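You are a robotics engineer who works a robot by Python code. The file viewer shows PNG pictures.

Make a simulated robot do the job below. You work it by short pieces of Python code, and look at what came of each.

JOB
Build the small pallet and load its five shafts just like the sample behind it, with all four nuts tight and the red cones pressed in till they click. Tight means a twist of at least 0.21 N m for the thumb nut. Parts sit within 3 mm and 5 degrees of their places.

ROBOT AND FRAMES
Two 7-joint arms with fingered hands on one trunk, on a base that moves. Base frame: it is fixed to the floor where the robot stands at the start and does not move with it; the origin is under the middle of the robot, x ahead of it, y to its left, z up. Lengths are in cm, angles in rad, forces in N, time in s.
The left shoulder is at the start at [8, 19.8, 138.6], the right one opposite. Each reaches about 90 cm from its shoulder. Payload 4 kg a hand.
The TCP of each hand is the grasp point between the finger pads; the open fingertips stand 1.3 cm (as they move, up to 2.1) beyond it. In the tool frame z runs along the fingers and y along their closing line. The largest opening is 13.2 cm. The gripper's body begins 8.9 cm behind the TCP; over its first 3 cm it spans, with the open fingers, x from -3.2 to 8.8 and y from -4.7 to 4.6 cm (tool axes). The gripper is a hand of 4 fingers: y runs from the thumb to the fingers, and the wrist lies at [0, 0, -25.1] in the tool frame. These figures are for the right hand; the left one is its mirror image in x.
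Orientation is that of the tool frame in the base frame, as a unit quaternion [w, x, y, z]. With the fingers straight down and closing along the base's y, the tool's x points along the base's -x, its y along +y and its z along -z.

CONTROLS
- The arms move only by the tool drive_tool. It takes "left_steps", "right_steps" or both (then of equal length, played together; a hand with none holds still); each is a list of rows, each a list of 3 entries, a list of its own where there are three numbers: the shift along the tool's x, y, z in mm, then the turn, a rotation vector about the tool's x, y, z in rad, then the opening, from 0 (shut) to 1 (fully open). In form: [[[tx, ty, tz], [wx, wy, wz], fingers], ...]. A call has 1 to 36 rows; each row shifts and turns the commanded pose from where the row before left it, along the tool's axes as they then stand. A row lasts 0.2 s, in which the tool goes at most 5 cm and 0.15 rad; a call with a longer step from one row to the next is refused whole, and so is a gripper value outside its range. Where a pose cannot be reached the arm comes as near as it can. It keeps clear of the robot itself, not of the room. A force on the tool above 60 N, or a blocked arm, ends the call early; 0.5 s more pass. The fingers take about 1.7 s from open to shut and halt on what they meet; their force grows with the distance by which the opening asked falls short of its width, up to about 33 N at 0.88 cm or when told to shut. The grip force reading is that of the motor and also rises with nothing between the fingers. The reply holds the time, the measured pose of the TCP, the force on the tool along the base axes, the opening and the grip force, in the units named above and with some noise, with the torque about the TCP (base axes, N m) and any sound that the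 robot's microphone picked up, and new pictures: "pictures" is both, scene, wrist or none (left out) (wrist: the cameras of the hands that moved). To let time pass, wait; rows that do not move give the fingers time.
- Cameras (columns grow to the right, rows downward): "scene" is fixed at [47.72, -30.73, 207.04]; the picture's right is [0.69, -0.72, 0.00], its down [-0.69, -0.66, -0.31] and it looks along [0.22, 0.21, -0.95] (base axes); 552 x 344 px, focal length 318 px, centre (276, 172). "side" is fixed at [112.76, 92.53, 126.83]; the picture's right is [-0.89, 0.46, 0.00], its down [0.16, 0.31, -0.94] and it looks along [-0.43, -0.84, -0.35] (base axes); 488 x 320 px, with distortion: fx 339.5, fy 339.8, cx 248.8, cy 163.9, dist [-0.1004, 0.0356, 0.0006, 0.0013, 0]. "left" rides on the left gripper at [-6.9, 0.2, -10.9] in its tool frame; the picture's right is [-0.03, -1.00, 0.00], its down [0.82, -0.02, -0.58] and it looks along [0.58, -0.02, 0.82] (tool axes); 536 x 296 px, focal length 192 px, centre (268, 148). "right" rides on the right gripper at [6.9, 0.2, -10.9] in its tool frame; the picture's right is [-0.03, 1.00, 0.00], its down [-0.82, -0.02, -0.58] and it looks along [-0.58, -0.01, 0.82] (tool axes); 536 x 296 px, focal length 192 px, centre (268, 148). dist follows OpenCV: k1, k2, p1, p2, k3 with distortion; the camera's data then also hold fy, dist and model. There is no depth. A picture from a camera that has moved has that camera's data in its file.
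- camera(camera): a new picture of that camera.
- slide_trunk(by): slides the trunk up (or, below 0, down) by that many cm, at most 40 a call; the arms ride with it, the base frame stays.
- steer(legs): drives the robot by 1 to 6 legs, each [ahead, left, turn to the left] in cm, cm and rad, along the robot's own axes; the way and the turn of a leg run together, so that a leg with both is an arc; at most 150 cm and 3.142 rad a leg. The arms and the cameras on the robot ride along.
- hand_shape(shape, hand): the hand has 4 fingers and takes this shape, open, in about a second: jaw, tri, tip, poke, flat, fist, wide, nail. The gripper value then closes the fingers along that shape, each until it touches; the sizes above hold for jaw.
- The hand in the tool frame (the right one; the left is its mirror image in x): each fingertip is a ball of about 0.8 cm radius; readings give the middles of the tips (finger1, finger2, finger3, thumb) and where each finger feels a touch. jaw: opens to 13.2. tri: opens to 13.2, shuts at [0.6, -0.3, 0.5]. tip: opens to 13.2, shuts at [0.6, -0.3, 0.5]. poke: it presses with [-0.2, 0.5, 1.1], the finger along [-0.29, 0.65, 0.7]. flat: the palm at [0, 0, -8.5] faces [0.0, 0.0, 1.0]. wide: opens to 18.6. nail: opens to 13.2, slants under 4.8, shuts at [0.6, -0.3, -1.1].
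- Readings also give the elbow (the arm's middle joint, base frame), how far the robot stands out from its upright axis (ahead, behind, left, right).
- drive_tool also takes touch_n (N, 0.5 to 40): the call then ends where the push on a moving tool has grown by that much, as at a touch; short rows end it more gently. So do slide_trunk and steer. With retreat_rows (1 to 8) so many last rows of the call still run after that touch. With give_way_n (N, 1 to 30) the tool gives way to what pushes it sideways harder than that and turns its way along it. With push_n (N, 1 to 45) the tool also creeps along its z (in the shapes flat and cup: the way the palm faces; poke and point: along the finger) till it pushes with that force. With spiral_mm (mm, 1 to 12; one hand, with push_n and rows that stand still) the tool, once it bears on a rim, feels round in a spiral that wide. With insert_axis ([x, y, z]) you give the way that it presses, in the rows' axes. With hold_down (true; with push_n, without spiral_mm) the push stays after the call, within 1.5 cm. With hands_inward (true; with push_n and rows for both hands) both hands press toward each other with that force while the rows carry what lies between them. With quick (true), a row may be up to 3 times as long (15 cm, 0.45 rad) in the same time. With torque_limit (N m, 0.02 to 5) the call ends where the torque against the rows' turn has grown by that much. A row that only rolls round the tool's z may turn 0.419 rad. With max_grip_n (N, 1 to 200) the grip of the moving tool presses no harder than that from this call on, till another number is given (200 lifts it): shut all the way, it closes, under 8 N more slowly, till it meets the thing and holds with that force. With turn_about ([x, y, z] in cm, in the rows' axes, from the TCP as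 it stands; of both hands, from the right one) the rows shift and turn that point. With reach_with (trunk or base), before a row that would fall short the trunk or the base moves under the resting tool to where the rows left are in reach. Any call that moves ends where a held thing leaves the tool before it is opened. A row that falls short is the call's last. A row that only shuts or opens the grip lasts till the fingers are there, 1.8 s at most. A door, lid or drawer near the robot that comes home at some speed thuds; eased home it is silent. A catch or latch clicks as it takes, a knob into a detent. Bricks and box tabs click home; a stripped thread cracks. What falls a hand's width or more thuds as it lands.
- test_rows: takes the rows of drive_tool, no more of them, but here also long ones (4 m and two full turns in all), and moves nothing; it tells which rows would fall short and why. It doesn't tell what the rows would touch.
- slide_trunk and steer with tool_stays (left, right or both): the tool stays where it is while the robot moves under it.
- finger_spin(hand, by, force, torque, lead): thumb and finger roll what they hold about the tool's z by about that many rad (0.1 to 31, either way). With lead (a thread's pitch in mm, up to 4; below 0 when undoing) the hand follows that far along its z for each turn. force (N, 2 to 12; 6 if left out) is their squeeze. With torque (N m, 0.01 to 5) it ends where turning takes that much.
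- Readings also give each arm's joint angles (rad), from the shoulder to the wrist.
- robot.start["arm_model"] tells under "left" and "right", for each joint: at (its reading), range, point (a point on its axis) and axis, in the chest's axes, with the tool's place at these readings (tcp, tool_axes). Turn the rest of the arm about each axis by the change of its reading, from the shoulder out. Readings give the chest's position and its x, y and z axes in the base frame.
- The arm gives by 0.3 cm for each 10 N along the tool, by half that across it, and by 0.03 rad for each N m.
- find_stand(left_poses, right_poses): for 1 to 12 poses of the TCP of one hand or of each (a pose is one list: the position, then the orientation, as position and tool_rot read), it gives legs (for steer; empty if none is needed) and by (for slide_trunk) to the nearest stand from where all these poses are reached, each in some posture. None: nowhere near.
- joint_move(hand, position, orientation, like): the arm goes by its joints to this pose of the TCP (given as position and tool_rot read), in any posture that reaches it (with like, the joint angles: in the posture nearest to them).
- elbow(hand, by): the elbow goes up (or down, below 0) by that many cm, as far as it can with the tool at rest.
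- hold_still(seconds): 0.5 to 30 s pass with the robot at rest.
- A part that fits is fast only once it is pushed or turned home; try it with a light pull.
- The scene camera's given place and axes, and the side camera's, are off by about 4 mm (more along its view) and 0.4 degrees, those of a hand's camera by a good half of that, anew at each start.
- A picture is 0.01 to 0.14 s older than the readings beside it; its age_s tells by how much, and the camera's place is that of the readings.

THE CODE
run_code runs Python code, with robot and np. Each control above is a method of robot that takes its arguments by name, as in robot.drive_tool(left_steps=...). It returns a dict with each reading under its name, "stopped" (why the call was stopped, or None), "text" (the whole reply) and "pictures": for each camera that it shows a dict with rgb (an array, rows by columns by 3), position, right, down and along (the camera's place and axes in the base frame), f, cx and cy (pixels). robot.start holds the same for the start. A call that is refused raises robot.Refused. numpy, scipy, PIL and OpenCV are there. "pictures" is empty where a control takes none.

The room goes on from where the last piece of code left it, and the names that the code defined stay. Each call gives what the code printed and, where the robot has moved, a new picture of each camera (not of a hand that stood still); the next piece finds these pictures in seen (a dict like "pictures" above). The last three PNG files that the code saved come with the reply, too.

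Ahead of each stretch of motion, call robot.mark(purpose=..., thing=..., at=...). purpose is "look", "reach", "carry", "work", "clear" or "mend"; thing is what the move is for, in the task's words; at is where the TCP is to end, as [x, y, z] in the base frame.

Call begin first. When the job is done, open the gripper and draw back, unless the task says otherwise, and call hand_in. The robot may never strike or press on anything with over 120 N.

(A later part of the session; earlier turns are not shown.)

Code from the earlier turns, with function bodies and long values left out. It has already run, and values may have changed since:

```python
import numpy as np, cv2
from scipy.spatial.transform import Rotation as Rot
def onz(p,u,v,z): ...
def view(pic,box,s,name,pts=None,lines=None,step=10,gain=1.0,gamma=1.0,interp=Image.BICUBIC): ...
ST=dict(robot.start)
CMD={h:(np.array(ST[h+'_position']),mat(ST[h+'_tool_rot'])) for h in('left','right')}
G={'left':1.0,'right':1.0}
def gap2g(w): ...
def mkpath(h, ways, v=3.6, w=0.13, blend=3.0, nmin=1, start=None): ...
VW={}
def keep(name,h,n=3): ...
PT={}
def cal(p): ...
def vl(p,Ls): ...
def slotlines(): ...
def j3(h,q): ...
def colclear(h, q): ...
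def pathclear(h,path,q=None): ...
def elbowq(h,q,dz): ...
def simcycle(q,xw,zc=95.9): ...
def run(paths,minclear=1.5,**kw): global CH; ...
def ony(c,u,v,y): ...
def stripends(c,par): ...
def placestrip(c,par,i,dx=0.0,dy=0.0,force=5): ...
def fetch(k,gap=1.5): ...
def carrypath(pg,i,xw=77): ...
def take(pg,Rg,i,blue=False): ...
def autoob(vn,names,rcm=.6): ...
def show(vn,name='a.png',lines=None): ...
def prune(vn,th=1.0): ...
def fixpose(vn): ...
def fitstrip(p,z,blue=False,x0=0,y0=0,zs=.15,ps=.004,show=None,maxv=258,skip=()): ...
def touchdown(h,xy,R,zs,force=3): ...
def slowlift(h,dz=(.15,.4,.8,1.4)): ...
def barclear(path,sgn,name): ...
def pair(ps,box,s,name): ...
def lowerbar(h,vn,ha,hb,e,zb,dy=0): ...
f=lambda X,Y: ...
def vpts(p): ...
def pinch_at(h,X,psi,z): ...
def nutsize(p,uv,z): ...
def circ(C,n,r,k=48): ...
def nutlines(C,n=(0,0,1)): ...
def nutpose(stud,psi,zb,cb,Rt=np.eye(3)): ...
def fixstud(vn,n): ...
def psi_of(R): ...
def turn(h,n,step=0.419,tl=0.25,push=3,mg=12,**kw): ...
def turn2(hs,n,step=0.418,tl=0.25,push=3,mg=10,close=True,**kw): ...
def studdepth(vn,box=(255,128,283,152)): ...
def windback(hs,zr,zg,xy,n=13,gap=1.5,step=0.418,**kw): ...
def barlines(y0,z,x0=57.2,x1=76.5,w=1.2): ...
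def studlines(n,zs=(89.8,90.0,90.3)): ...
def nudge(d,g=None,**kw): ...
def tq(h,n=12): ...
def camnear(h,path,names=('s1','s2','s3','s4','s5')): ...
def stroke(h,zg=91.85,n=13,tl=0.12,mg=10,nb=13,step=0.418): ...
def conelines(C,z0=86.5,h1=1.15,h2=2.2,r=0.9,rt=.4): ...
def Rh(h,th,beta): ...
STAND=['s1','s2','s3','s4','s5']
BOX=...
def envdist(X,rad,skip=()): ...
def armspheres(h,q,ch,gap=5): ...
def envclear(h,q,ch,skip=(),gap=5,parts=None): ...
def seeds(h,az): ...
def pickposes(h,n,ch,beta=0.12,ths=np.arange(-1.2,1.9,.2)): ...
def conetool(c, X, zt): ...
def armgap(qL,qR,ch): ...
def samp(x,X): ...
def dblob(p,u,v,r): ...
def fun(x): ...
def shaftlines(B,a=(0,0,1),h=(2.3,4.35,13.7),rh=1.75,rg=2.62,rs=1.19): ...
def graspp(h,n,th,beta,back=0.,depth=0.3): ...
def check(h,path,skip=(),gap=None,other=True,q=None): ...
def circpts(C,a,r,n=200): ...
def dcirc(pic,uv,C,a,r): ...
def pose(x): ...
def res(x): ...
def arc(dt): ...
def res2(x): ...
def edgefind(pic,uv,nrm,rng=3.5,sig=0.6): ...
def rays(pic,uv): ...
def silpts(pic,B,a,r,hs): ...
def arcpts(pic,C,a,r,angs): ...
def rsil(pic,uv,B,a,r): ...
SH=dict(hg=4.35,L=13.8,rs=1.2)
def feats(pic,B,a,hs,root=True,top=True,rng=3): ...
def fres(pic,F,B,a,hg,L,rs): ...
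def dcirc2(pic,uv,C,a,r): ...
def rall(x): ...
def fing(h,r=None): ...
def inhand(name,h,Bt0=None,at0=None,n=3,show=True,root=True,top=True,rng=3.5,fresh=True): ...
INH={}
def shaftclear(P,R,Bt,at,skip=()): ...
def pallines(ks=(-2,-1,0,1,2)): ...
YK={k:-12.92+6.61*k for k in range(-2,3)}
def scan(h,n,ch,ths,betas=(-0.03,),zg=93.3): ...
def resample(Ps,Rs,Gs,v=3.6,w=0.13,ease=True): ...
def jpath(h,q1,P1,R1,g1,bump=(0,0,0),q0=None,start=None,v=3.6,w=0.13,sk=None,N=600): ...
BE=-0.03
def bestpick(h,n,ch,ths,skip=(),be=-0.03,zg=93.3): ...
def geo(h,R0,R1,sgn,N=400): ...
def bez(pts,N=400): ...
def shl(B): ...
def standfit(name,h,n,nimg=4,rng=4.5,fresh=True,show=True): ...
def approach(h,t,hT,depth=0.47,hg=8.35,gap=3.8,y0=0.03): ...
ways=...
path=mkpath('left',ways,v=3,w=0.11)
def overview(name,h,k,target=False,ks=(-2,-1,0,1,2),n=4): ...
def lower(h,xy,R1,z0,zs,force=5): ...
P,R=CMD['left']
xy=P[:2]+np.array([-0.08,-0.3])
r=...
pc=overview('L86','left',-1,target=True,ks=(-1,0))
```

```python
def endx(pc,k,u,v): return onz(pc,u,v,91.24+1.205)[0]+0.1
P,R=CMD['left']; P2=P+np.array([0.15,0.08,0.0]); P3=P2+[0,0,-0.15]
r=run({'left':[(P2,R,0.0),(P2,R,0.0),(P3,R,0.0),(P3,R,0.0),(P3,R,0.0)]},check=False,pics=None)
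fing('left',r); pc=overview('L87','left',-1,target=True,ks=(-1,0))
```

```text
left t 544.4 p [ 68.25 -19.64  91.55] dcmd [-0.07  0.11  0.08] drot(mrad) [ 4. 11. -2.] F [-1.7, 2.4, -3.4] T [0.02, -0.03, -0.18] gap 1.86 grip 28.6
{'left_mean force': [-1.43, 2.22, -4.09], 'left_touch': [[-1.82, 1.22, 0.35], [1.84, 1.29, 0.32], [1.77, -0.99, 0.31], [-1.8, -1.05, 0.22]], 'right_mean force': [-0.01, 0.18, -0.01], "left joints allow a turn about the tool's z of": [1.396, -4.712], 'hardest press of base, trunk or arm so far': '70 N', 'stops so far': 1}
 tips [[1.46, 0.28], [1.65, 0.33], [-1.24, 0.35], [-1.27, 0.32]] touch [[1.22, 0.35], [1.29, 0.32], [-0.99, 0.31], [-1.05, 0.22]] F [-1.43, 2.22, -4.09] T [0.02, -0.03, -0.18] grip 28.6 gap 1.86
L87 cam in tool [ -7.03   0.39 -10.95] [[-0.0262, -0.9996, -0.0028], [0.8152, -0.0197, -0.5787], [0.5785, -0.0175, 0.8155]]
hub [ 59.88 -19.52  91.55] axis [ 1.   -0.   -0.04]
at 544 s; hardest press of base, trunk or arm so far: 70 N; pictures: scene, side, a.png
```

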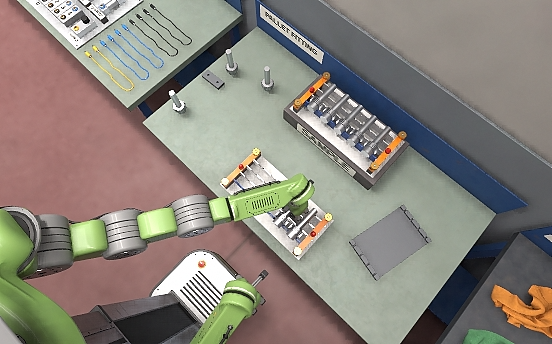

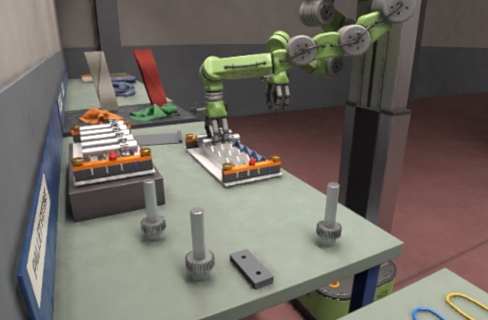

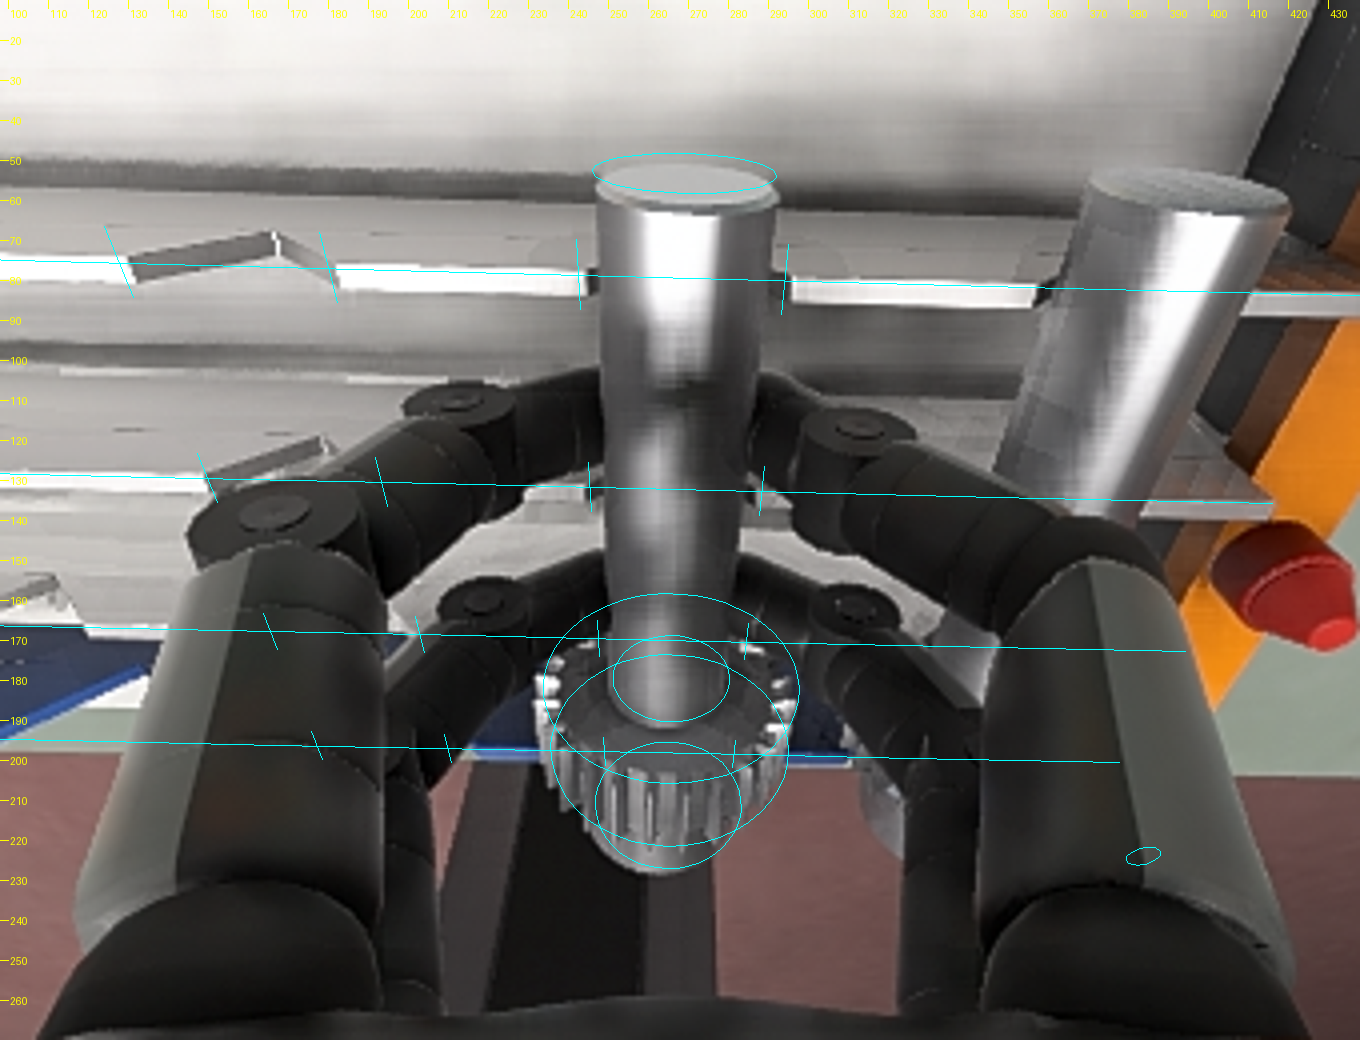

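```python
def loadslot(k):
    BOX['k%d'%k]=((59.9,YK[k]-1.3,85),(73.8,YK[k]+1.3,92.5)); BOX['g%d'%k]=((62.2,YK[k]-2.65,85),(64.3,YK[k]+2.65,93.9))
loadslot(-2); loadslot(-1)
CH=np.array(ST['chest position']); print(CH)
def release(h,gap=3.3):
    P,R=CMD[h]; g=gap2g(gap)
    return [(P,R,gap2g(2.3)),(P,R,gap2g(2.7)),(P,R,g),(P+[0,0,0.3],R,g),(P+[0,0,1.2],R,g)]
def after(h,pre,ways,**kw):
    g0=G[h]; G[h]=pre[-1][2]; p=mkpath(h,ways,start=pre[-1][:2],**kw); G[h]=g0; return pre+p
P,R=CMD['left']
Pg,Rg=graspp('left','s1',1.0,BE,depth=0.0); Pp=Pg-Rg[:,2]*3.6+[0,0,1.3]
path=after('left',release('left'),[(P+[0,0,7],R,None),(np.array([67,3,100]),Rh('left',0.4,1.5),None),(np.array([63.5,28,98.5]),Rh('left',0.95,0.7),gap2g(4.6)),(Pp,Rg,gap2g(4.6))],v=3.6,w=0.13)
o=check('left',path)
```

```text
[  9.43 -10.76 138.1 ]
0 [ 68.3 -19.8  91.5] [-0.51  0.82  0.33  0.31  2.59  1.8  -1.63] e0.000 col 19.6 env -0.8 pallet finger arms 12.6
1 [ 68.3 -19.8  91.5] [-0.51  0.82  0.33  0.31  2.59  1.8  -1.63] e0.000 col 19.6 env -0.8 pallet finger arms 12.6
2 [ 68.3 -19.8  91.5] [-0.51  0.82  0.33  0.31  2.59  1.8  -1.63] e0.000 col 19.6 env -0.8 pallet finger arms 12.6
3 [ 68.3 -19.8  91.8] [-0.51  0.82  0.35  0.31  2.59  1.81 -1.63] e0.000 col 19.5 env -0.6 pallet finger arms 12.6
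4 [ 68.3 -19.8  92.7] [-0.51  0.8   0.39  0.31  2.57  1.85 -1.65] e0.000 col 19.3 env 0.1 k-1 finger arms 12.6
5 [ 68.3 -19.8  93.7] [-0.51  0.78  0.44  0.31  2.55  1.88 -1.66] e0.000 col 19.2 env 0.3 k-1 finger arms 12.6
6 [ 68.3 -19.6  96.7] [-0.51  0.74  0.55  0.31  2.5   1.98 -1.71] e0.000 col 18.7 env 2.4 g-1 finger arms 12.7
7 [ 68.2 -17.8  98.5] [-0.48  0.64  0.7   0.32  2.45  2.07 -1.75] e0.000 col 17.8 env 3.9 g-1 finger arms 13.8
8 [ 68.  -14.4  98.8] [-0.43  0.5   0.85  0.37  2.41  2.13 -1.78] e0.000 col 16.3 env 4.1 g-1 finger arms 15.6
9 [ 67.8 -10.8  99.1] [-0.38  0.38  0.96  0.41  2.37  2.17 -1.79] e0.000 col 15.0 env 5.3 g-1 finger arms 17.6
10 [67.6 -7.3 99.3] [-0.32  0.28  1.06  0.45  2.35  2.2  -1.81] e0.000 col 13.8 env 6.9 pallet finger arms 19.3
11 [67.4 -3.8 99.5] [-0.26  0.19  1.13  0.49  2.33  2.22 -1.82] e0.000 col 12.7 env 7.2 pallet finger arms 21.0
12 [67.2 -0.2 99.8] [-0.2   0.12  1.19  0.52  2.31  2.23 -1.83] e0.000 col 11.8 env 6.6 coneL finger arms 22.6
13 [66.9  3.3 99.9] [-0.14  0.03  1.24  0.58  2.3   2.22 -1.82] e0.000 col 10.6 env 6.3 coneL finger arms 23.9
14 [66.5  6.6 99.8] [-0.11 -0.08  1.29  0.68  2.26  2.16 -1.77] e0.000 col 8.9 env 5.9 coneL finger arms 25.1
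15 [66.  10.  99.6] [-0.09 -0.2   1.31  0.79  2.23  2.07 -1.69] e0.000 col 7.1 env 5.4 coneL finger arms 26.2
16 [65.6 13.3 99.4] [-0.06 -0.3   1.3   0.9   2.21  1.97 -1.6 ] e0.000 col 5.7 env 6.0 coneL finger arms 26.7
17 [65.1 16.6 99.2] [-0.03 -0.38  1.28  0.99  2.18  1.86 -1.5 ] e0.000 col 4.5 env 7.7 coneL finger arms 27.3
18 [64.6 19.9 99. ] [ 0.   -0.43  1.24  1.07  2.16  1.74 -1.39] e0.000 col 3.7 env 9.6 pallet finger arms 27.9
19 [64.2 23.2 98.8] [ 0.04 -0.47  1.18  1.13  2.13  1.62 -1.27] e0.000 col 3.2 env 11.3 table finger arms 28.3
20 [63.7 26.5 98.6] [ 0.08 -0.49  1.12  1.18  2.09  1.49 -1.14] e0.000 col 3.0 env 11.1 table finger arms 28.6
21 [63.8 29.3 98.1] [ 0.11 -0.48  1.04  1.19  2.03  1.34 -1.  ] e0.000 col 3.2 env 10.5 table finger arms 28.8
22 [64.2 31.5 97.4] [ 0.13 -0.44  0.94  1.18  1.94  1.18 -0.83] e0.000 col 3.8 env 9.7 s1 finger arms 28.9
23 [64.7 33.8 96.7] [ 0.16 -0.38  0.82  1.15  1.79  1.04 -0.63] e0.000 col 4.9 env 7.7 s1 finger arms 29.0
24 [65.2 36.  96. ] [ 0.19 -0.29  0.68  1.11  1.6   0.93 -0.39] e0.000 col 6.4 env 5.9 s1 finger arms 28.9
25 [65.7 38.2 95.3] [ 0.24 -0.17  0.52  1.05  1.33  0.87 -0.11] e0.000 col 8.5 env 4.3 s1 finger arms 28.9
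26 [66.1 40.1 94.7] [ 0.28 -0.03  0.36  0.97  1.05  0.88  0.16] e0.000 col 10.9 env 3.2 s1 finger arms 29.1
27 [66.2 40.8 94.5] [0.29 0.02 0.3  0.94 0.95 0.9  0.25] e0.000 col 11.8 env 2.8 s1 finger arms 29.2
every row is in reach
at 544 s; hardest press of base, trunk or arm so far: 70 N; pictures: scene, side
```

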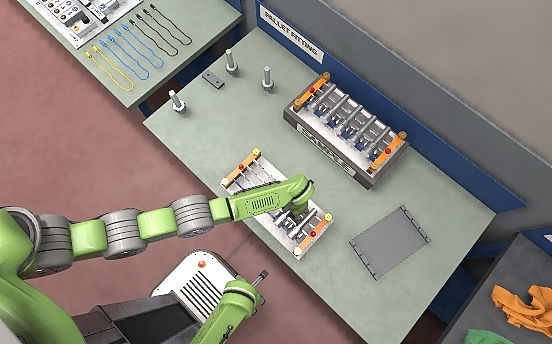

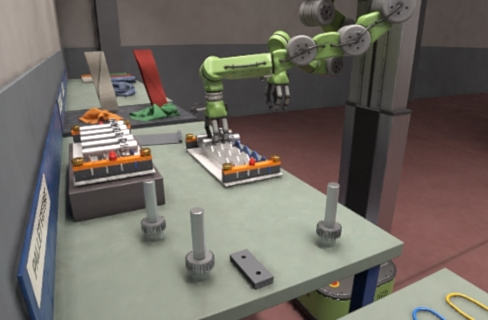

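```python
P,R=CMD['left']
robot.mark(purpose='clear',thing='shaft',at=[float(x) for x in P+[0,0,6]])
r=run({'left':after('left',release('left'),[(P+[0,0,6],R,None)],v=2.8,blend=1.5)},pics=None)
p=keep('L88','left',3); pc=cal(p)
view(pc,(168,10,438,230),4,'b.png',lines=shaftlines([59.96,YK[-1],91.24],(1,0,0),h=(2.3,SH['hg'],SH['L']),rs=SH['rs'])+pallines((-1,0)),gamma=0.9)
robot.mark(purpose='reach',thing='shaft',at=[float(x) for x in Pg])
path=mkpath('left',[(np.array([67,3,100]),Rh('left',0.4,1.5),None),(np.array([63.5,28,98.5]),Rh('left',0.95,0.7),gap2g(4.6)),(Pp,Rg,gap2g(4.6))],v=3.8,w=0.13)
print(pathclear('left',path))
r=run({'left':path},pics=None,max_grip_n=200)
x,t=standfit('L89','left','s1')
```

```text
left t 549.0 p [ 68.44 -19.77  97.43] dcmd [ 0.12 -0.02 -0.04] drot(mrad) [2. 3. 2.] F [-0.8, 0.3, 0.0] T [0.0, 0.03, 0.02] gap 3.27 grip 0.1
{"left joints allow a turn about the tool's z of": [1.222, -4.887], 'hardest press of base, trunk or arm so far': '70 N', 'stops so far': 1}
L88 cam in tool [ -6.89   0.31 -10.83] [[-0.0239, -0.9997, -0.0005], [0.8161, -0.0192, -0.5774], [0.5773, -0.0141, 0.8164]]
(np.float64(3.0), 13, np.float64(0.0002), array([0.29, 0.02, 0.3 , 0.94, 0.95, 0.9 , 0.25]), np.float64(106.5))
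left t 554.3 p [66.35 40.91 94.34] dcmd [ 0.12  0.12 -0.14] drot(mrad) [-1.  1.  3.] F [0.8, 0.1, 0.1] T [-0.01, 0.0, -0.02] gap 4.49 grip 0.1
{"left joints allow a turn about the tool's z of": [3.491, -2.793], 'hardest press of base, trunk or arm so far': '70 N', 'stops so far': 1}
L89 cam in tool [ -6.83   0.2  -10.87] [[-0.0256, -0.9996, -0.002], [0.8159, -0.0198, -0.5777], [0.5774, -0.0164, 0.8162]]
L89 base [68.43 44.22 85.17] old [68.44 44.24 85.02] axis at TCP height (tool) [0.11 0.02 3.91] h of TCP 9.17 med 0.19 {'sil': 40, 'root': 7, 'top': 7}
at 554 s; hardest press of base, trunk or arm so far: 70 N; pictures: scene, left, side, b.png, a.png
```

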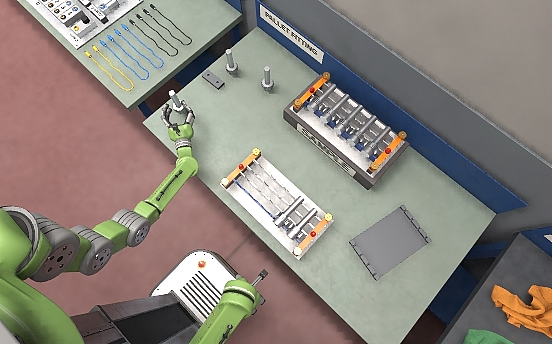

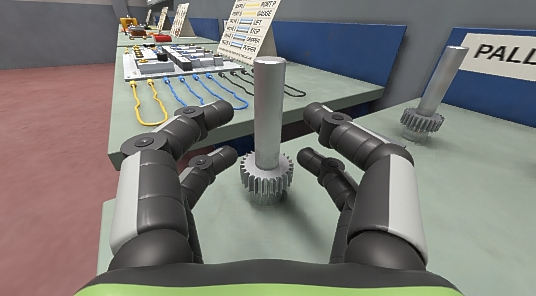

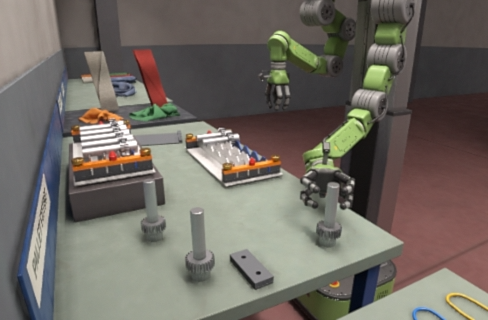

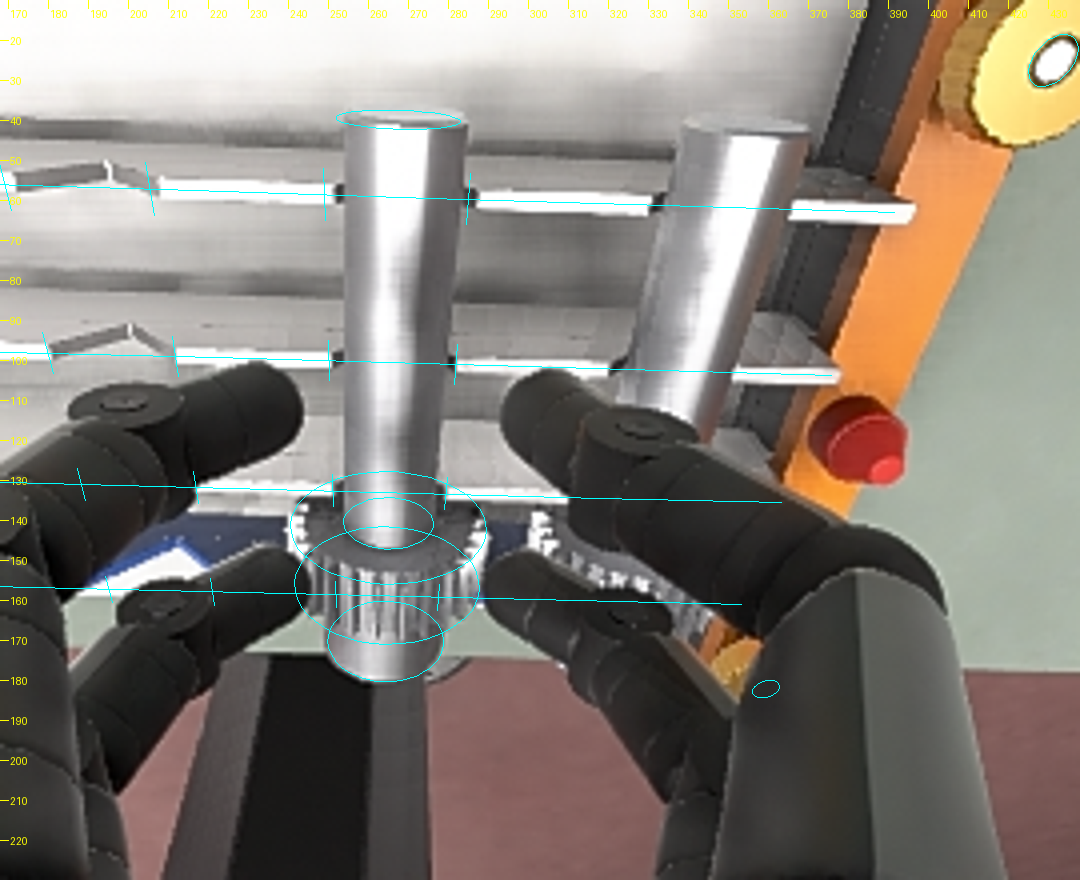

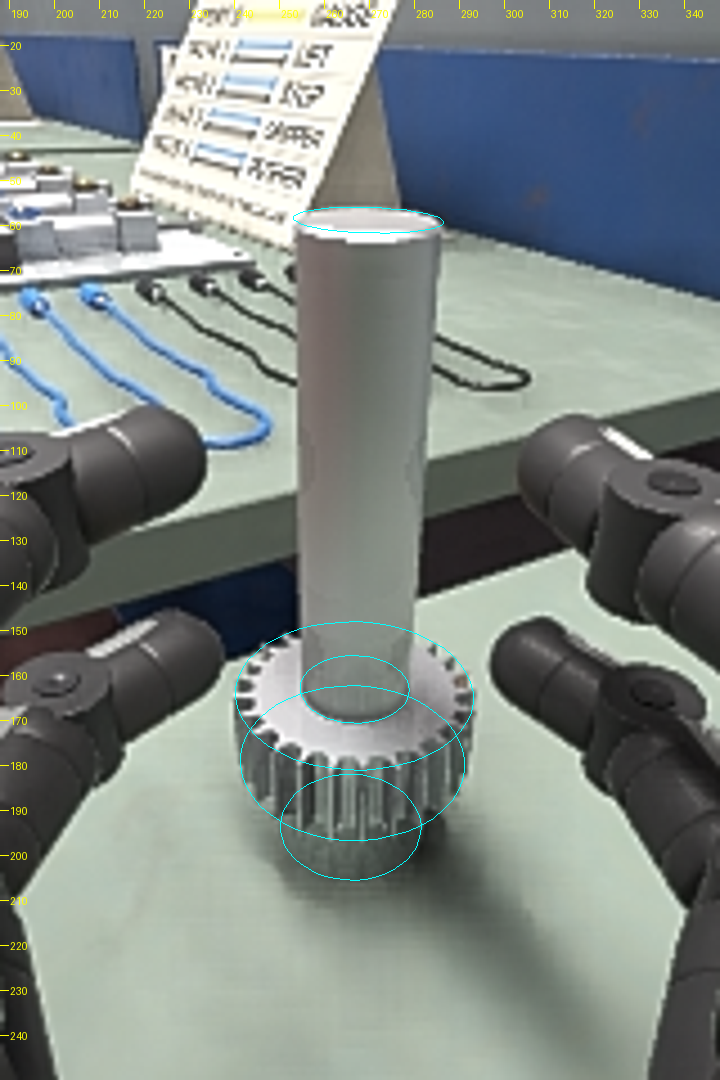

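```python
PT['s1'][:2]=x[:2]
w=approach('left',t,VW['L89']['tcp'][2]-x[2],y0=0.05)
path=mkpath('left',[w],v=1.5,blend=1.5); print(pathclear('left',path))
r=run({'left':path},pics=None)
x,t=standfit('L90','left','s1'); print(ST['left_fingertips'])
```

```text
(np.float64(12.2), 0, np.float64(0.0), array([0.35, 0.17, 0.21, 0.81, 0.86, 0.88, 0.37]), np.float64(106.6))
left t 555.5 p [68.1  43.72 93.59] dcmd [-0.01  0.06 -0.06] drot(mrad) [1. 1. 2.] F [-0.3, -0.3, 0.6] T [-0.01, -0.03, -0.02] gap 3.77 grip 0.1
{"left joints allow a turn about the tool's z of": [3.491, -2.618], 'hardest press of base, trunk or arm so far': '70 N', 'stops so far': 1}
L90 cam in tool [ -6.9    0.1  -10.83] [[-0.0245, -0.9997, -0.0008], [0.8161, -0.0195, -0.5776], [0.5774, -0.0148, 0.8164]]
L90 base [68.41 44.28 85.19] old [68.43 44.22 85.02] axis at TCP height (tool) [0.02 0.04 0.64] h of TCP 8.4 med 0.18 {'sil': 40, 'root': 7, 'top': 7}
[[-1.81, 2.7, 0.46], [1.83, 2.68, 0.48], [1.77, -2.69, 0.48], [-1.8, -2.55, 0.46]]
at 555 s; hardest press of base, trunk or arm so far: 70 N; pictures: scene, left, side, a.png
```

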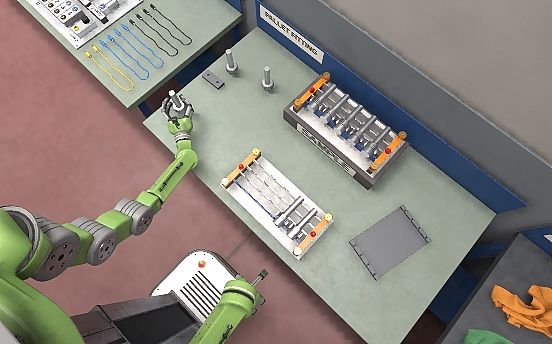

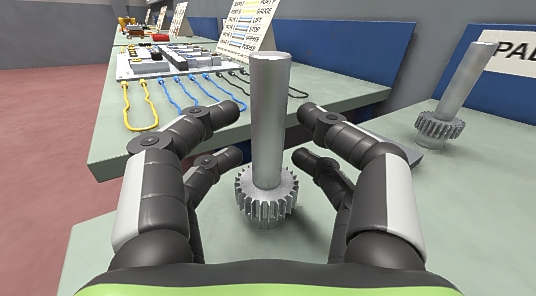

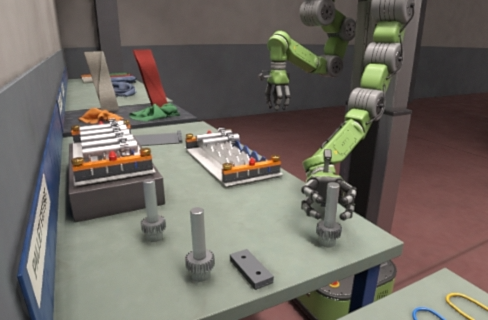

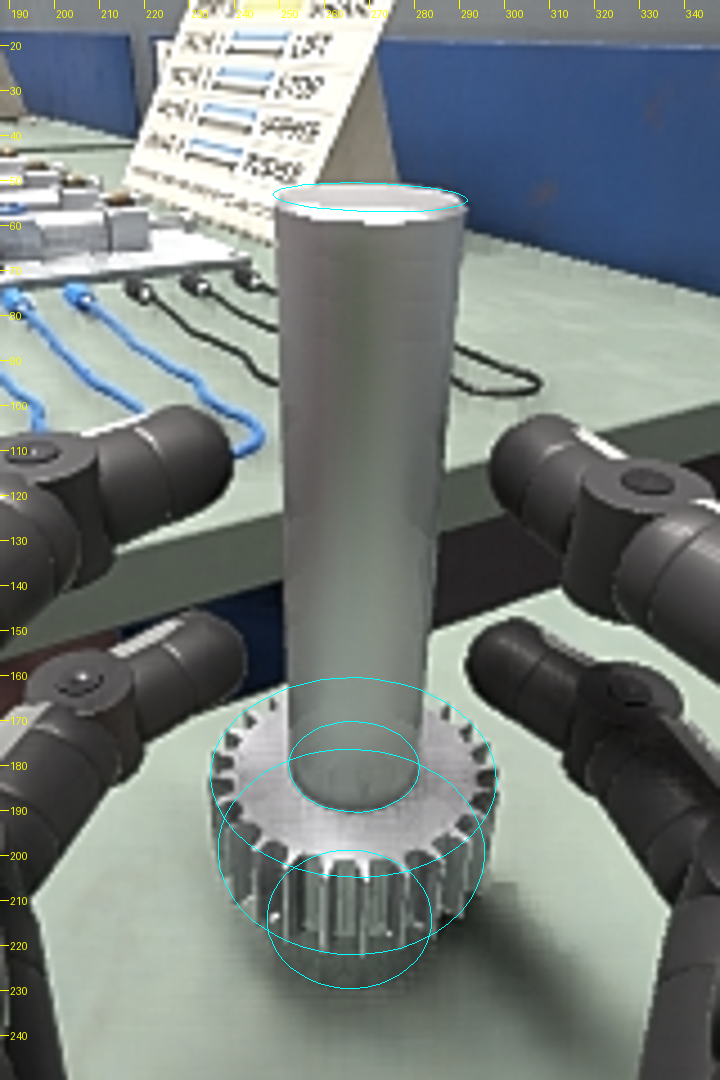

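```python
P2,R,_=approach('left',t,VW['L90']['tcp'][2]-x[2],depth=0.48,y0=0.06)
r=run({'left':[(P2,R,gap2g(3.4)),(P2,R,gap2g(3.0)),(P2,R,0.0)]},check=False,pics=None,max_grip_n=12)
fing('left',r); x,t=standfit('L91','left','s1',show=False)
STAND.remove('s1'); INH['left']=(np.array([8.40,0.1,0.55]),np.array([-1,0,-0.025]))
P,R=CMD['left']; bl=np.pi/2+0.02
ways=[(np.array([69.5,40,95.8]),Rh('left',0.98,0.25),0.0),(np.array([72,29,97.0]),Rh('left',0.7,1.0),0.0),(np.array([71,16,98.0]),Rh('left',0.25,bl),0.0),(np.array([68.8,2,98.0]),Rh('left',0.0,bl),0.0),(np.array([68.3,YK[0]-0.2,95.8]),Rh('left',0,bl),0.0)]
path=mkpath('left',ways,v=3,w=0.11,start=(P+[0,0,0.9],R))
o=check('left',[(P+[0,0,.9],R,0.)]+path,gap=2.4); print([shaftclear(p,Rp,*INH['left']) for p,Rp,g in path])
```

```text
left t 557.2 p [68.32 43.97 93.45] dcmd [ 0.11  0.19 -0.15] drot(mrad) [-1.  1.  1.] F [0.8, 1.1, 0.7] T [0.0, -0.02, 0.05] gap 2.54 grip 11.8
{'left_mean force': [0.75, 0.88, 0.01], 'left_touch': [[-1.79, 1.18, 0.28], [1.71, 1.16, 0.24], [1.85, -1.28, 0.27], [-1.77, -1.27, 0.29]], 'right_mean force': [-0.06, 0.01, 0.06], "left joints allow a turn about the tool's z of": [3.491, -2.618], 'hardest press of base, trunk or arm so far': '70 N', 'stops so far': 1}
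 tips [[1.72, 0.25], [1.75, 0.29], [-1.76, 0.38], [-1.65, 0.48]] touch [[1.18, 0.28], [1.16, 0.24], [-1.28, 0.27], [-1.27, 0.29]] F [0.75, 0.88, 0.01] T [0.0, -0.02, 0.05] grip 11.8 gap 2.54
L91 cam in tool [ -6.9    0.25 -10.88] [[-0.0261, -0.9997, 0.0013], [0.8159, -0.022, -0.5778], [0.5775, -0.014, 0.8162]]
L91 base [68.49 44.29 85.03] old [68.43 44.22 85.02] axis at TCP height (tool) [0.01 0.03 0.36] h of TCP 8.42 med 0.24 {'sil': 40, 'root': 7, 'top': 7}
0 [68.2 43.8 94.5] [0.35 0.15 0.24 0.83 0.89 0.87 0.34] e0.000 col 14.1 env 3.1 table wrist arms 30.2
1 [68.4 43.3 94.6] [0.34 0.12 0.28 0.86 0.98 0.84 0.26] e0.000 col 13.5 env 4.0 table wrist arms 30.0
2 [68.8 42.1 95.1] [0.31 0.02 0.42 0.91 1.24 0.8  0.03] e0.000 col 11.9 env 6.9 table wrist arms 29.5
3 [69.3 40.6 95.6] [ 0.28 -0.06  0.57  0.92  1.52  0.81 -0.24] e0.000 col 10.4 env 7.9 table finger arms 29.3
4 [69.7 39.1 95.9] [ 0.26 -0.13  0.7   0.92  1.74  0.84 -0.48] e0.000 col 9.2 env 8.2 table finger arms 29.2
5 [70.1 37.6 96.1] [ 0.25 -0.18  0.82  0.91  1.93  0.89 -0.7 ] e0.000 col 8.4 env 8.4 table finger arms 29.2
6 [70.4 36.  96.2] [ 0.25 -0.21  0.92  0.89  2.09  0.96 -0.89] e0.000 col 7.8 env 8.6 table finger arms 29.4
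7 [70.7 34.5 96.4] [ 0.24 -0.22  1.    0.86  2.22  1.05 -1.06] e0.000 col 7.7 env 8.8 table finger arms 29.5
8 [71.1 33.  96.6] [ 0.24 -0.21  1.07  0.82  2.31  1.16 -1.2 ] e0.000 col 7.9 env 9.0 table finger arms 29.8
9 [71.4 31.5 96.7] [ 0.24 -0.18  1.11  0.77  2.38  1.27 -1.33] e0.000 col 8.4 env 9.3 table finger arms 30.1
10 [71.8 30.  96.9] [ 0.24 -0.13  1.14  0.71  2.44  1.38 -1.44] e0.000 col 9.3 env 9.6 table finger arms 30.3
11 [71.9 28.3 97. ] [ 0.24 -0.07  1.17  0.65  2.47  1.48 -1.55] e0.000 col 10.1 env 9.9 table finger arms 30.5
12 [71.8 26.4 97.2] [ 0.23 -0.03  1.19  0.59  2.48  1.59 -1.65] e0.000 col 10.9 env 10.1 table finger arms 30.5
13 [71.7 24.5 97.3] [ 0.21  0.03  1.2   0.52  2.48  1.68 -1.75] e0.000 col 11.8 env 10.4 table finger arms 30.2
14 [71.5 22.5 97.5] [ 0.19  0.1   1.19  0.44  2.48  1.77 -1.85] e0.000 col 12.9 env 10.7 table finger arms 29.9
15 [71.4 20.6 97.6] [ 0.18  0.18  1.17  0.36  2.48  1.86 -1.94] e0.000 col 14.2 env 10.3 pallet finger arms 29.7
16 [71.2 18.6 97.8] [ 0.16  0.28  1.13  0.27  2.47  1.93 -2.02] e0.000 col 15.7 env 9.1 pallet finger arms 29.4
17 [71.  16.6 97.9] [ 0.13  0.37  1.08  0.19  2.47  2.   -2.09] e0.000 col 17.2 env 8.0 pallet finger arms 29.2
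18 [70.7 14.1 98. ] [ 0.09  0.39  1.08  0.16  2.46  2.03 -2.13] e0.000 col 17.3 env 6.6 coneL finger arms 28.3
19 [70.2 11.1 98. ] [ 0.04  0.35  1.12  0.17  2.46  2.04 -2.13] e0.000 col 16.4 env 4.9 coneL finger arms 26.9
20 [69.8  8.1 98. ] [-0.02  0.32  1.15  0.17  2.45  2.05 -2.13] e0.000 col 15.7 env 4.4 coneL finger arms 25.6
21 [69.3  5.2 98. ] [-0.07  0.3   1.17  0.18  2.45  2.06 -2.13] e0.000 col 15.1 env 4.5 coneL finger arms 24.4
22 [68.9  2.3 97.9] [-0.13  0.29  1.18  0.18  2.45  2.06 -2.12] e0.000 col 14.7 env 4.4 coneL finger arms 23.2
23 [68.7 -0.7 97.6] [-0.19  0.31  1.15  0.19  2.46  2.05 -2.07] e0.000 col 14.8 env 5.1 coneL finger arms 21.9
24 [68.6 -3.7 97.2] [-0.24  0.34  1.1   0.2   2.47  2.03 -2.01] e0.000 col 15.0 env 4.8 pallet finger arms 20.6
25 [68.5 -6.7 96.7] [-0.3   0.39  1.04  0.2   2.48  2.01 -1.94] e0.000 col 15.4 env 4.4 pallet finger arms 19.2
26 [68.4 -9.7 96.3] [-0.35  0.44  0.96  0.2   2.49  1.99 -1.88] e0.000 col 16.0 env 4.0 pallet finger arms 17.8
27 [ 68.3 -12.2  95.9] [-0.39  0.5   0.88  0.2   2.51  1.96 -1.82] e0.000 col 16.6 env 3.0 g-1 finger arms 16.5
28 [ 68.3 -13.1  95.8] [-0.41  0.53  0.85  0.2   2.51  1.95 -1.8 ] e0.000 col 16.8 env 2.4 g-1 finger arms 16.1
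every row is in reach
[(0.2, 'table', 1), (0.7, 'table', 1), (1.2, 'table', 1), (1.7, 'table', 1), (2.1, 'table', 1), (2.6, 'table', 1), (3.1, 'table', 1), (3.7, 'table', 1), (4.3, 'table', 1), (5.1, 'table', 1), (5.8, 'table', 1), (6.5, 'table', 1), (7.2, 'table', 1), (7.9, 'table', 3.3), (8.4, 'table', 3.3), (7.9, 'pallet', 3.3), (6.8, 'pallet', 3.3), (5.5, 'pallet', 3.3), (3.7, 'coneL', 3.3), (2.8, 'coneL', 3.3), (2.8, 'coneL', 3.3), (3.4, 'coneL', 3.3), (3.4, 'pallet', 3.3), (3.0, 'pallet', 3.3), (2.6, 'pallet', 3.3), (2.1, 'pallet', 3.3), (1.8, 'pallet', 3.3), (1.4, 'g-1', 3.3)]
at 557 s; hardest press of base, trunk or arm so far: 70 N; pictures: scene, left, side
```

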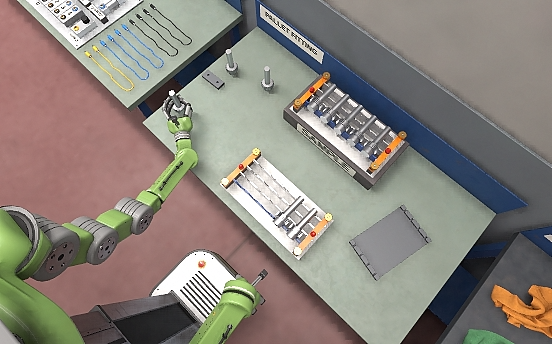

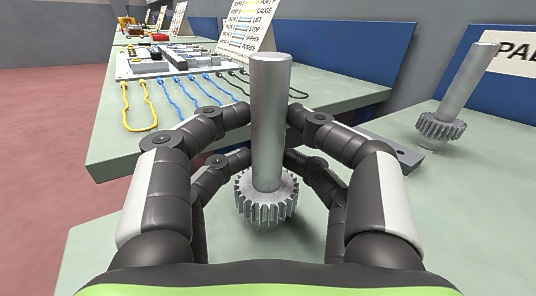

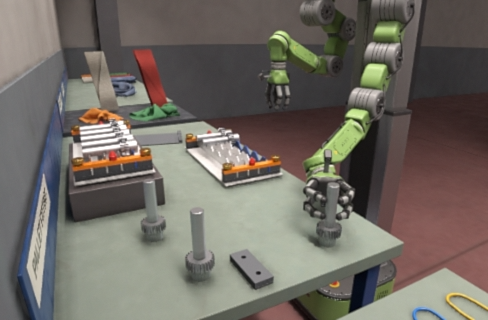

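```python
robot.mark(purpose='carry',thing='shaft',at=[68.3,float(YK[0]),91.5])
r=run({'left':[(P+[0,0,d],R,0.0) for d in (0,.15,.4,.7,.9)]},check=False,pics=None,max_grip_n=24)
fing('left',r); inhand('L92','left',(8.42,0.05,0.0),(-1,0,0.04),show=False)
Bt,at=INH['left']; near=(Bt+at*(1.8-Bt[0])/at[0])[2]; far=(Bt+at*(-1.8-Bt[0])/at[0])[2]
assert not r['stopped'] and r['left_ft_force'][2]<-6 and 0.05<near<0.55 and 0.2<far<0.7
INH['left']=(np.array([Bt[0]+0.06,Bt[1],0.55]),np.array([-1,0,-0.025]))
r=run({'left':path},pics=None,max_grip_n=29)
fing('left',r); pc=overview('L93','left',0)
```

```text
left t 558.6 p [68.15 43.96 94.13] dcmd [-0.06  0.18 -0.37] drot(mrad) [-2.  3.  3.] F [-0.6, 0.3, -9.5] T [-0.01, 0.0, -0.02] gap 2.58 grip 23.8
{'left_touch': [[-1.81, 1.19, 0.27], [1.76, 1.26, 0.18], [1.86, -1.17, 0.17], [-1.81, -1.16, 0.2]], "left joints allow a turn about the tool's z of": [3.491, -2.618], 'hardest press of base, trunk or arm so far': '70 N', 'stops so far': 1}
 tips [[1.72, 0.25], [1.63, 0.27], [-1.61, 0.35], [-1.69, 0.33]] touch [[1.19, 0.27], [1.26, 0.18], [-1.17, 0.17], [-1.16, 0.2]] F [-0.6, 0.3, -9.5] T [-0.01, 0.0, -0.02] grip 23.8 gap 2.58
L92 cam in tool [ -6.91   0.08 -10.89] [[-0.0263, -0.9996, -0.0027], [0.8141, -0.0198, -0.5804], [0.5801, -0.0176, 0.8143]]
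L92 hub [ 8.45  0.04 -0.16] axis [-1.   -0.    0.06] near [0.03 0.25] far [0.02 0.47] rms 0.2 world [68.14 44.04 85.68] [0.02 0.03 1.  ]
left t 565.0 p [ 68.4  -13.34  95.65] dcmd [ 0.1  -0.22 -0.15] drot(mrad) [ 2. -4.  2.] F [-0.7, -0.3, -8.4] T [0.01, -0.36, 0.01] gap 2.57 grip 28.8
{'left_touch': [[-1.86, 1.18, 0.2], [1.83, 1.19, 0.17], [1.77, -1.16, 0.22], [-1.95, -1.22, 0.2]], "left joints allow a turn about the tool's z of": [1.222, -5.061], 'hardest press of base, trunk or arm so far': '70 N', 'stops so far': 1}
 tips [[1.65, 0.21], [1.63, 0.27], [-1.57, 0.47], [-1.62, 0.29]] touch [[1.18, 0.2], [1.19, 0.17], [-1.16, 0.22], [-1.22, 0.2]] F [-0.7, -0.3, -8.4] T [0.01, -0.36, 0.01] grip 28.8 gap 2.57
L93 cam in tool [ -7.01   0.2  -10.65] [[-0.0254, -0.9997, 0.0017], [0.8153, -0.0217, -0.5785], [0.5785, -0.0134, 0.8156]]
hub [ 59.88 -13.32  95.24] axis [1.   0.   0.01]
at 565 s; hardest press of base, trunk or arm so far: 70 N; pictures: scene, left, side, a.png
```

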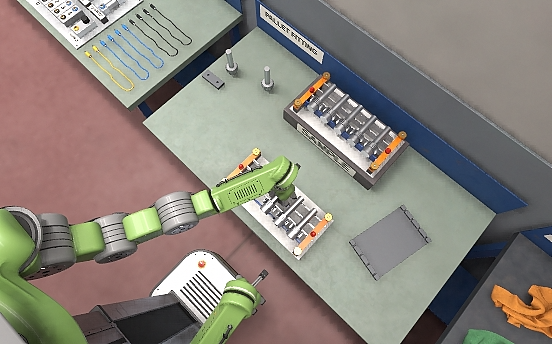

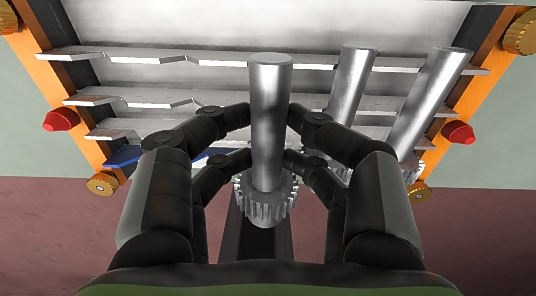

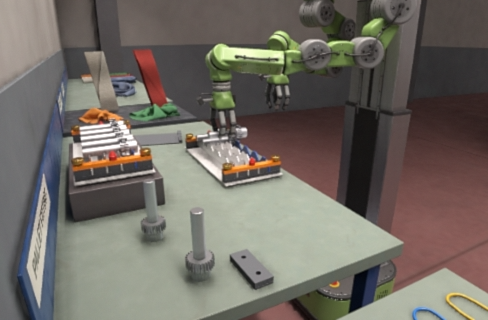

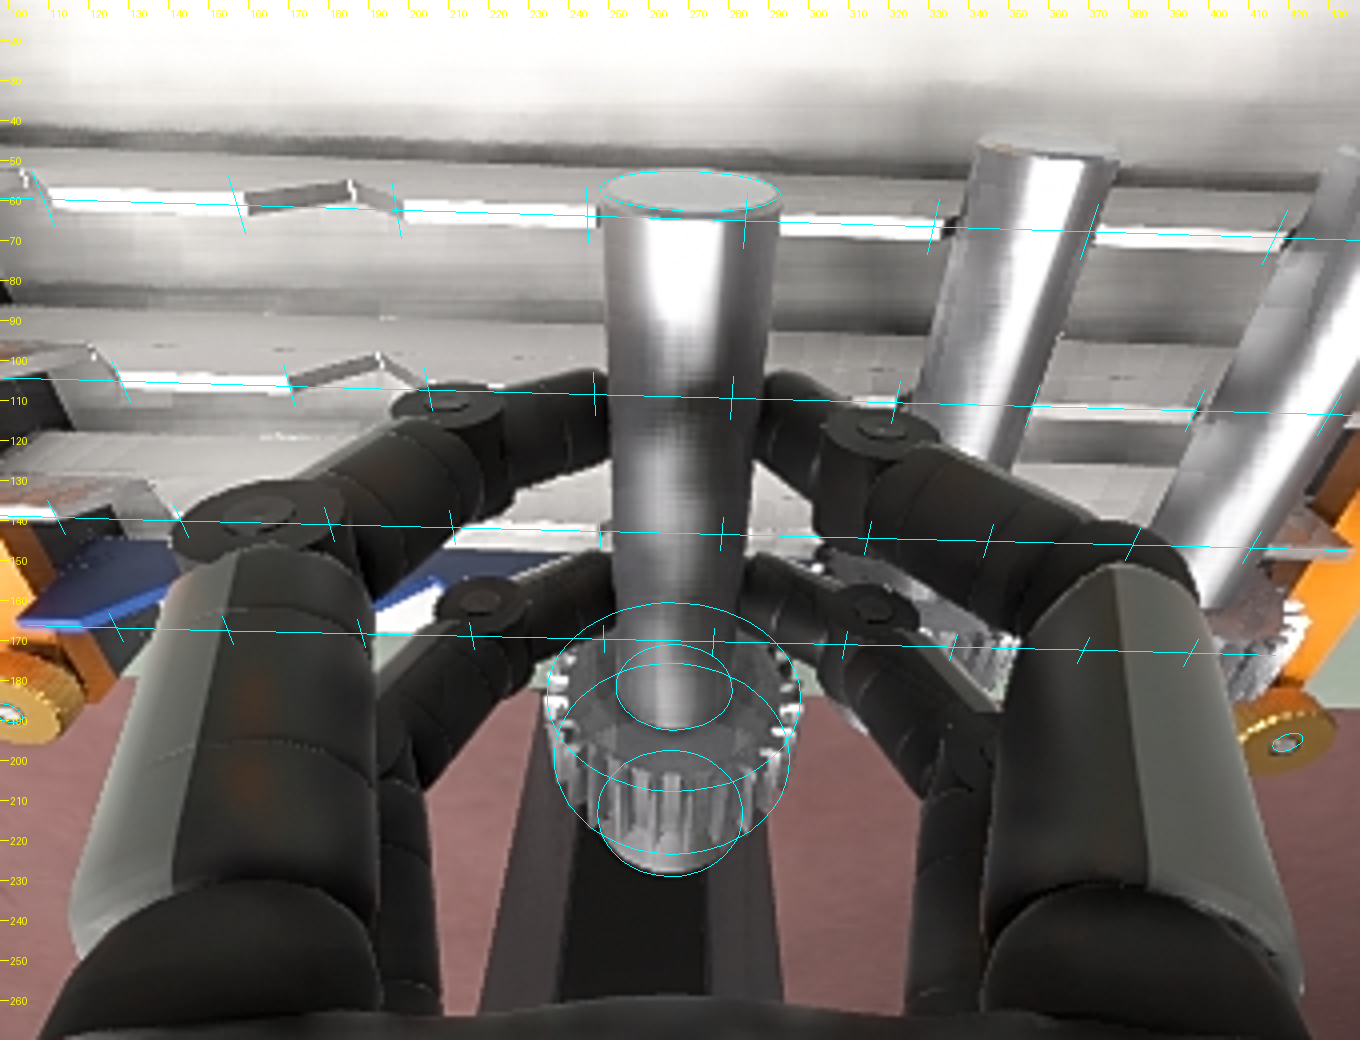

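```python
P,R=CMD['left']; xy=P[:2]+np.array([0.1,0.37])
r=lower('left',xy,Rh('left',0,np.pi/2+0.025),ST['left_position'][2],[95.5,95.0,94.5,94.0,93.5,93.0,92.6,92.25,92.0,91.8,91.65,91.5,91.38,91.26,91.14,91.02,90.9])
fing('left',r); pc=overview('L94','left',0,target=True,ks=(0,1))
```

```text
left t 568.2 p [ 68.59 -12.84  91.57] dcmd [ 0.19 -0.09  0.67] drot(mrad) [2. 7. 6.] F [0.6, -0.9, -5.7] T [0.01, -0.14, 0.1] gap 2.42 grip 29.0
STOPPED stopped in row 14 (left hand): the force on the tool changed by as much as was asked; the commanded pose now lies on the row's line, as far along as the tool got
{'left_touch': [[-1.79, 1.16, 0.11], [1.83, 1.22, 0.13], [1.77, -1.09, 0.21], [-1.85, -1.14, 0.2]], "left joints allow a turn about the tool's z of": [1.222, -4.887], 'hardest press of base, trunk or arm so far': '70 N', 'stops so far': 1, 'stopped in row 14 (left hand)': "the force on the tool changed by as much as was asked; the commanded pose now lies on the row's line, as far along as the tool got"}
 tips [[1.45, 0.2], [1.34, 0.21], [-1.47, 0.28], [-1.49, 0.31]] touch [[1.16, 0.11], [1.22, 0.13], [-1.09, 0.21], [-1.14, 0.2]] F [0.6, -0.9, -5.7] T [0.01, -0.14, 0.1] grip 29.0 gap 2.42
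L94 cam in tool [ -6.84   0.26 -10.98] [[-0.0243, -0.9997, -0.0023], [0.8147, -0.0184, -0.5796], [0.5792, -0.016, 0.8149]]
hub [ 60.07 -12.85  91.29] axis [ 1.    0.01 -0.01]
at 568 s; hardest press of base, trunk or arm so far: 70 N; pictures: scene, left, side, a.png
```

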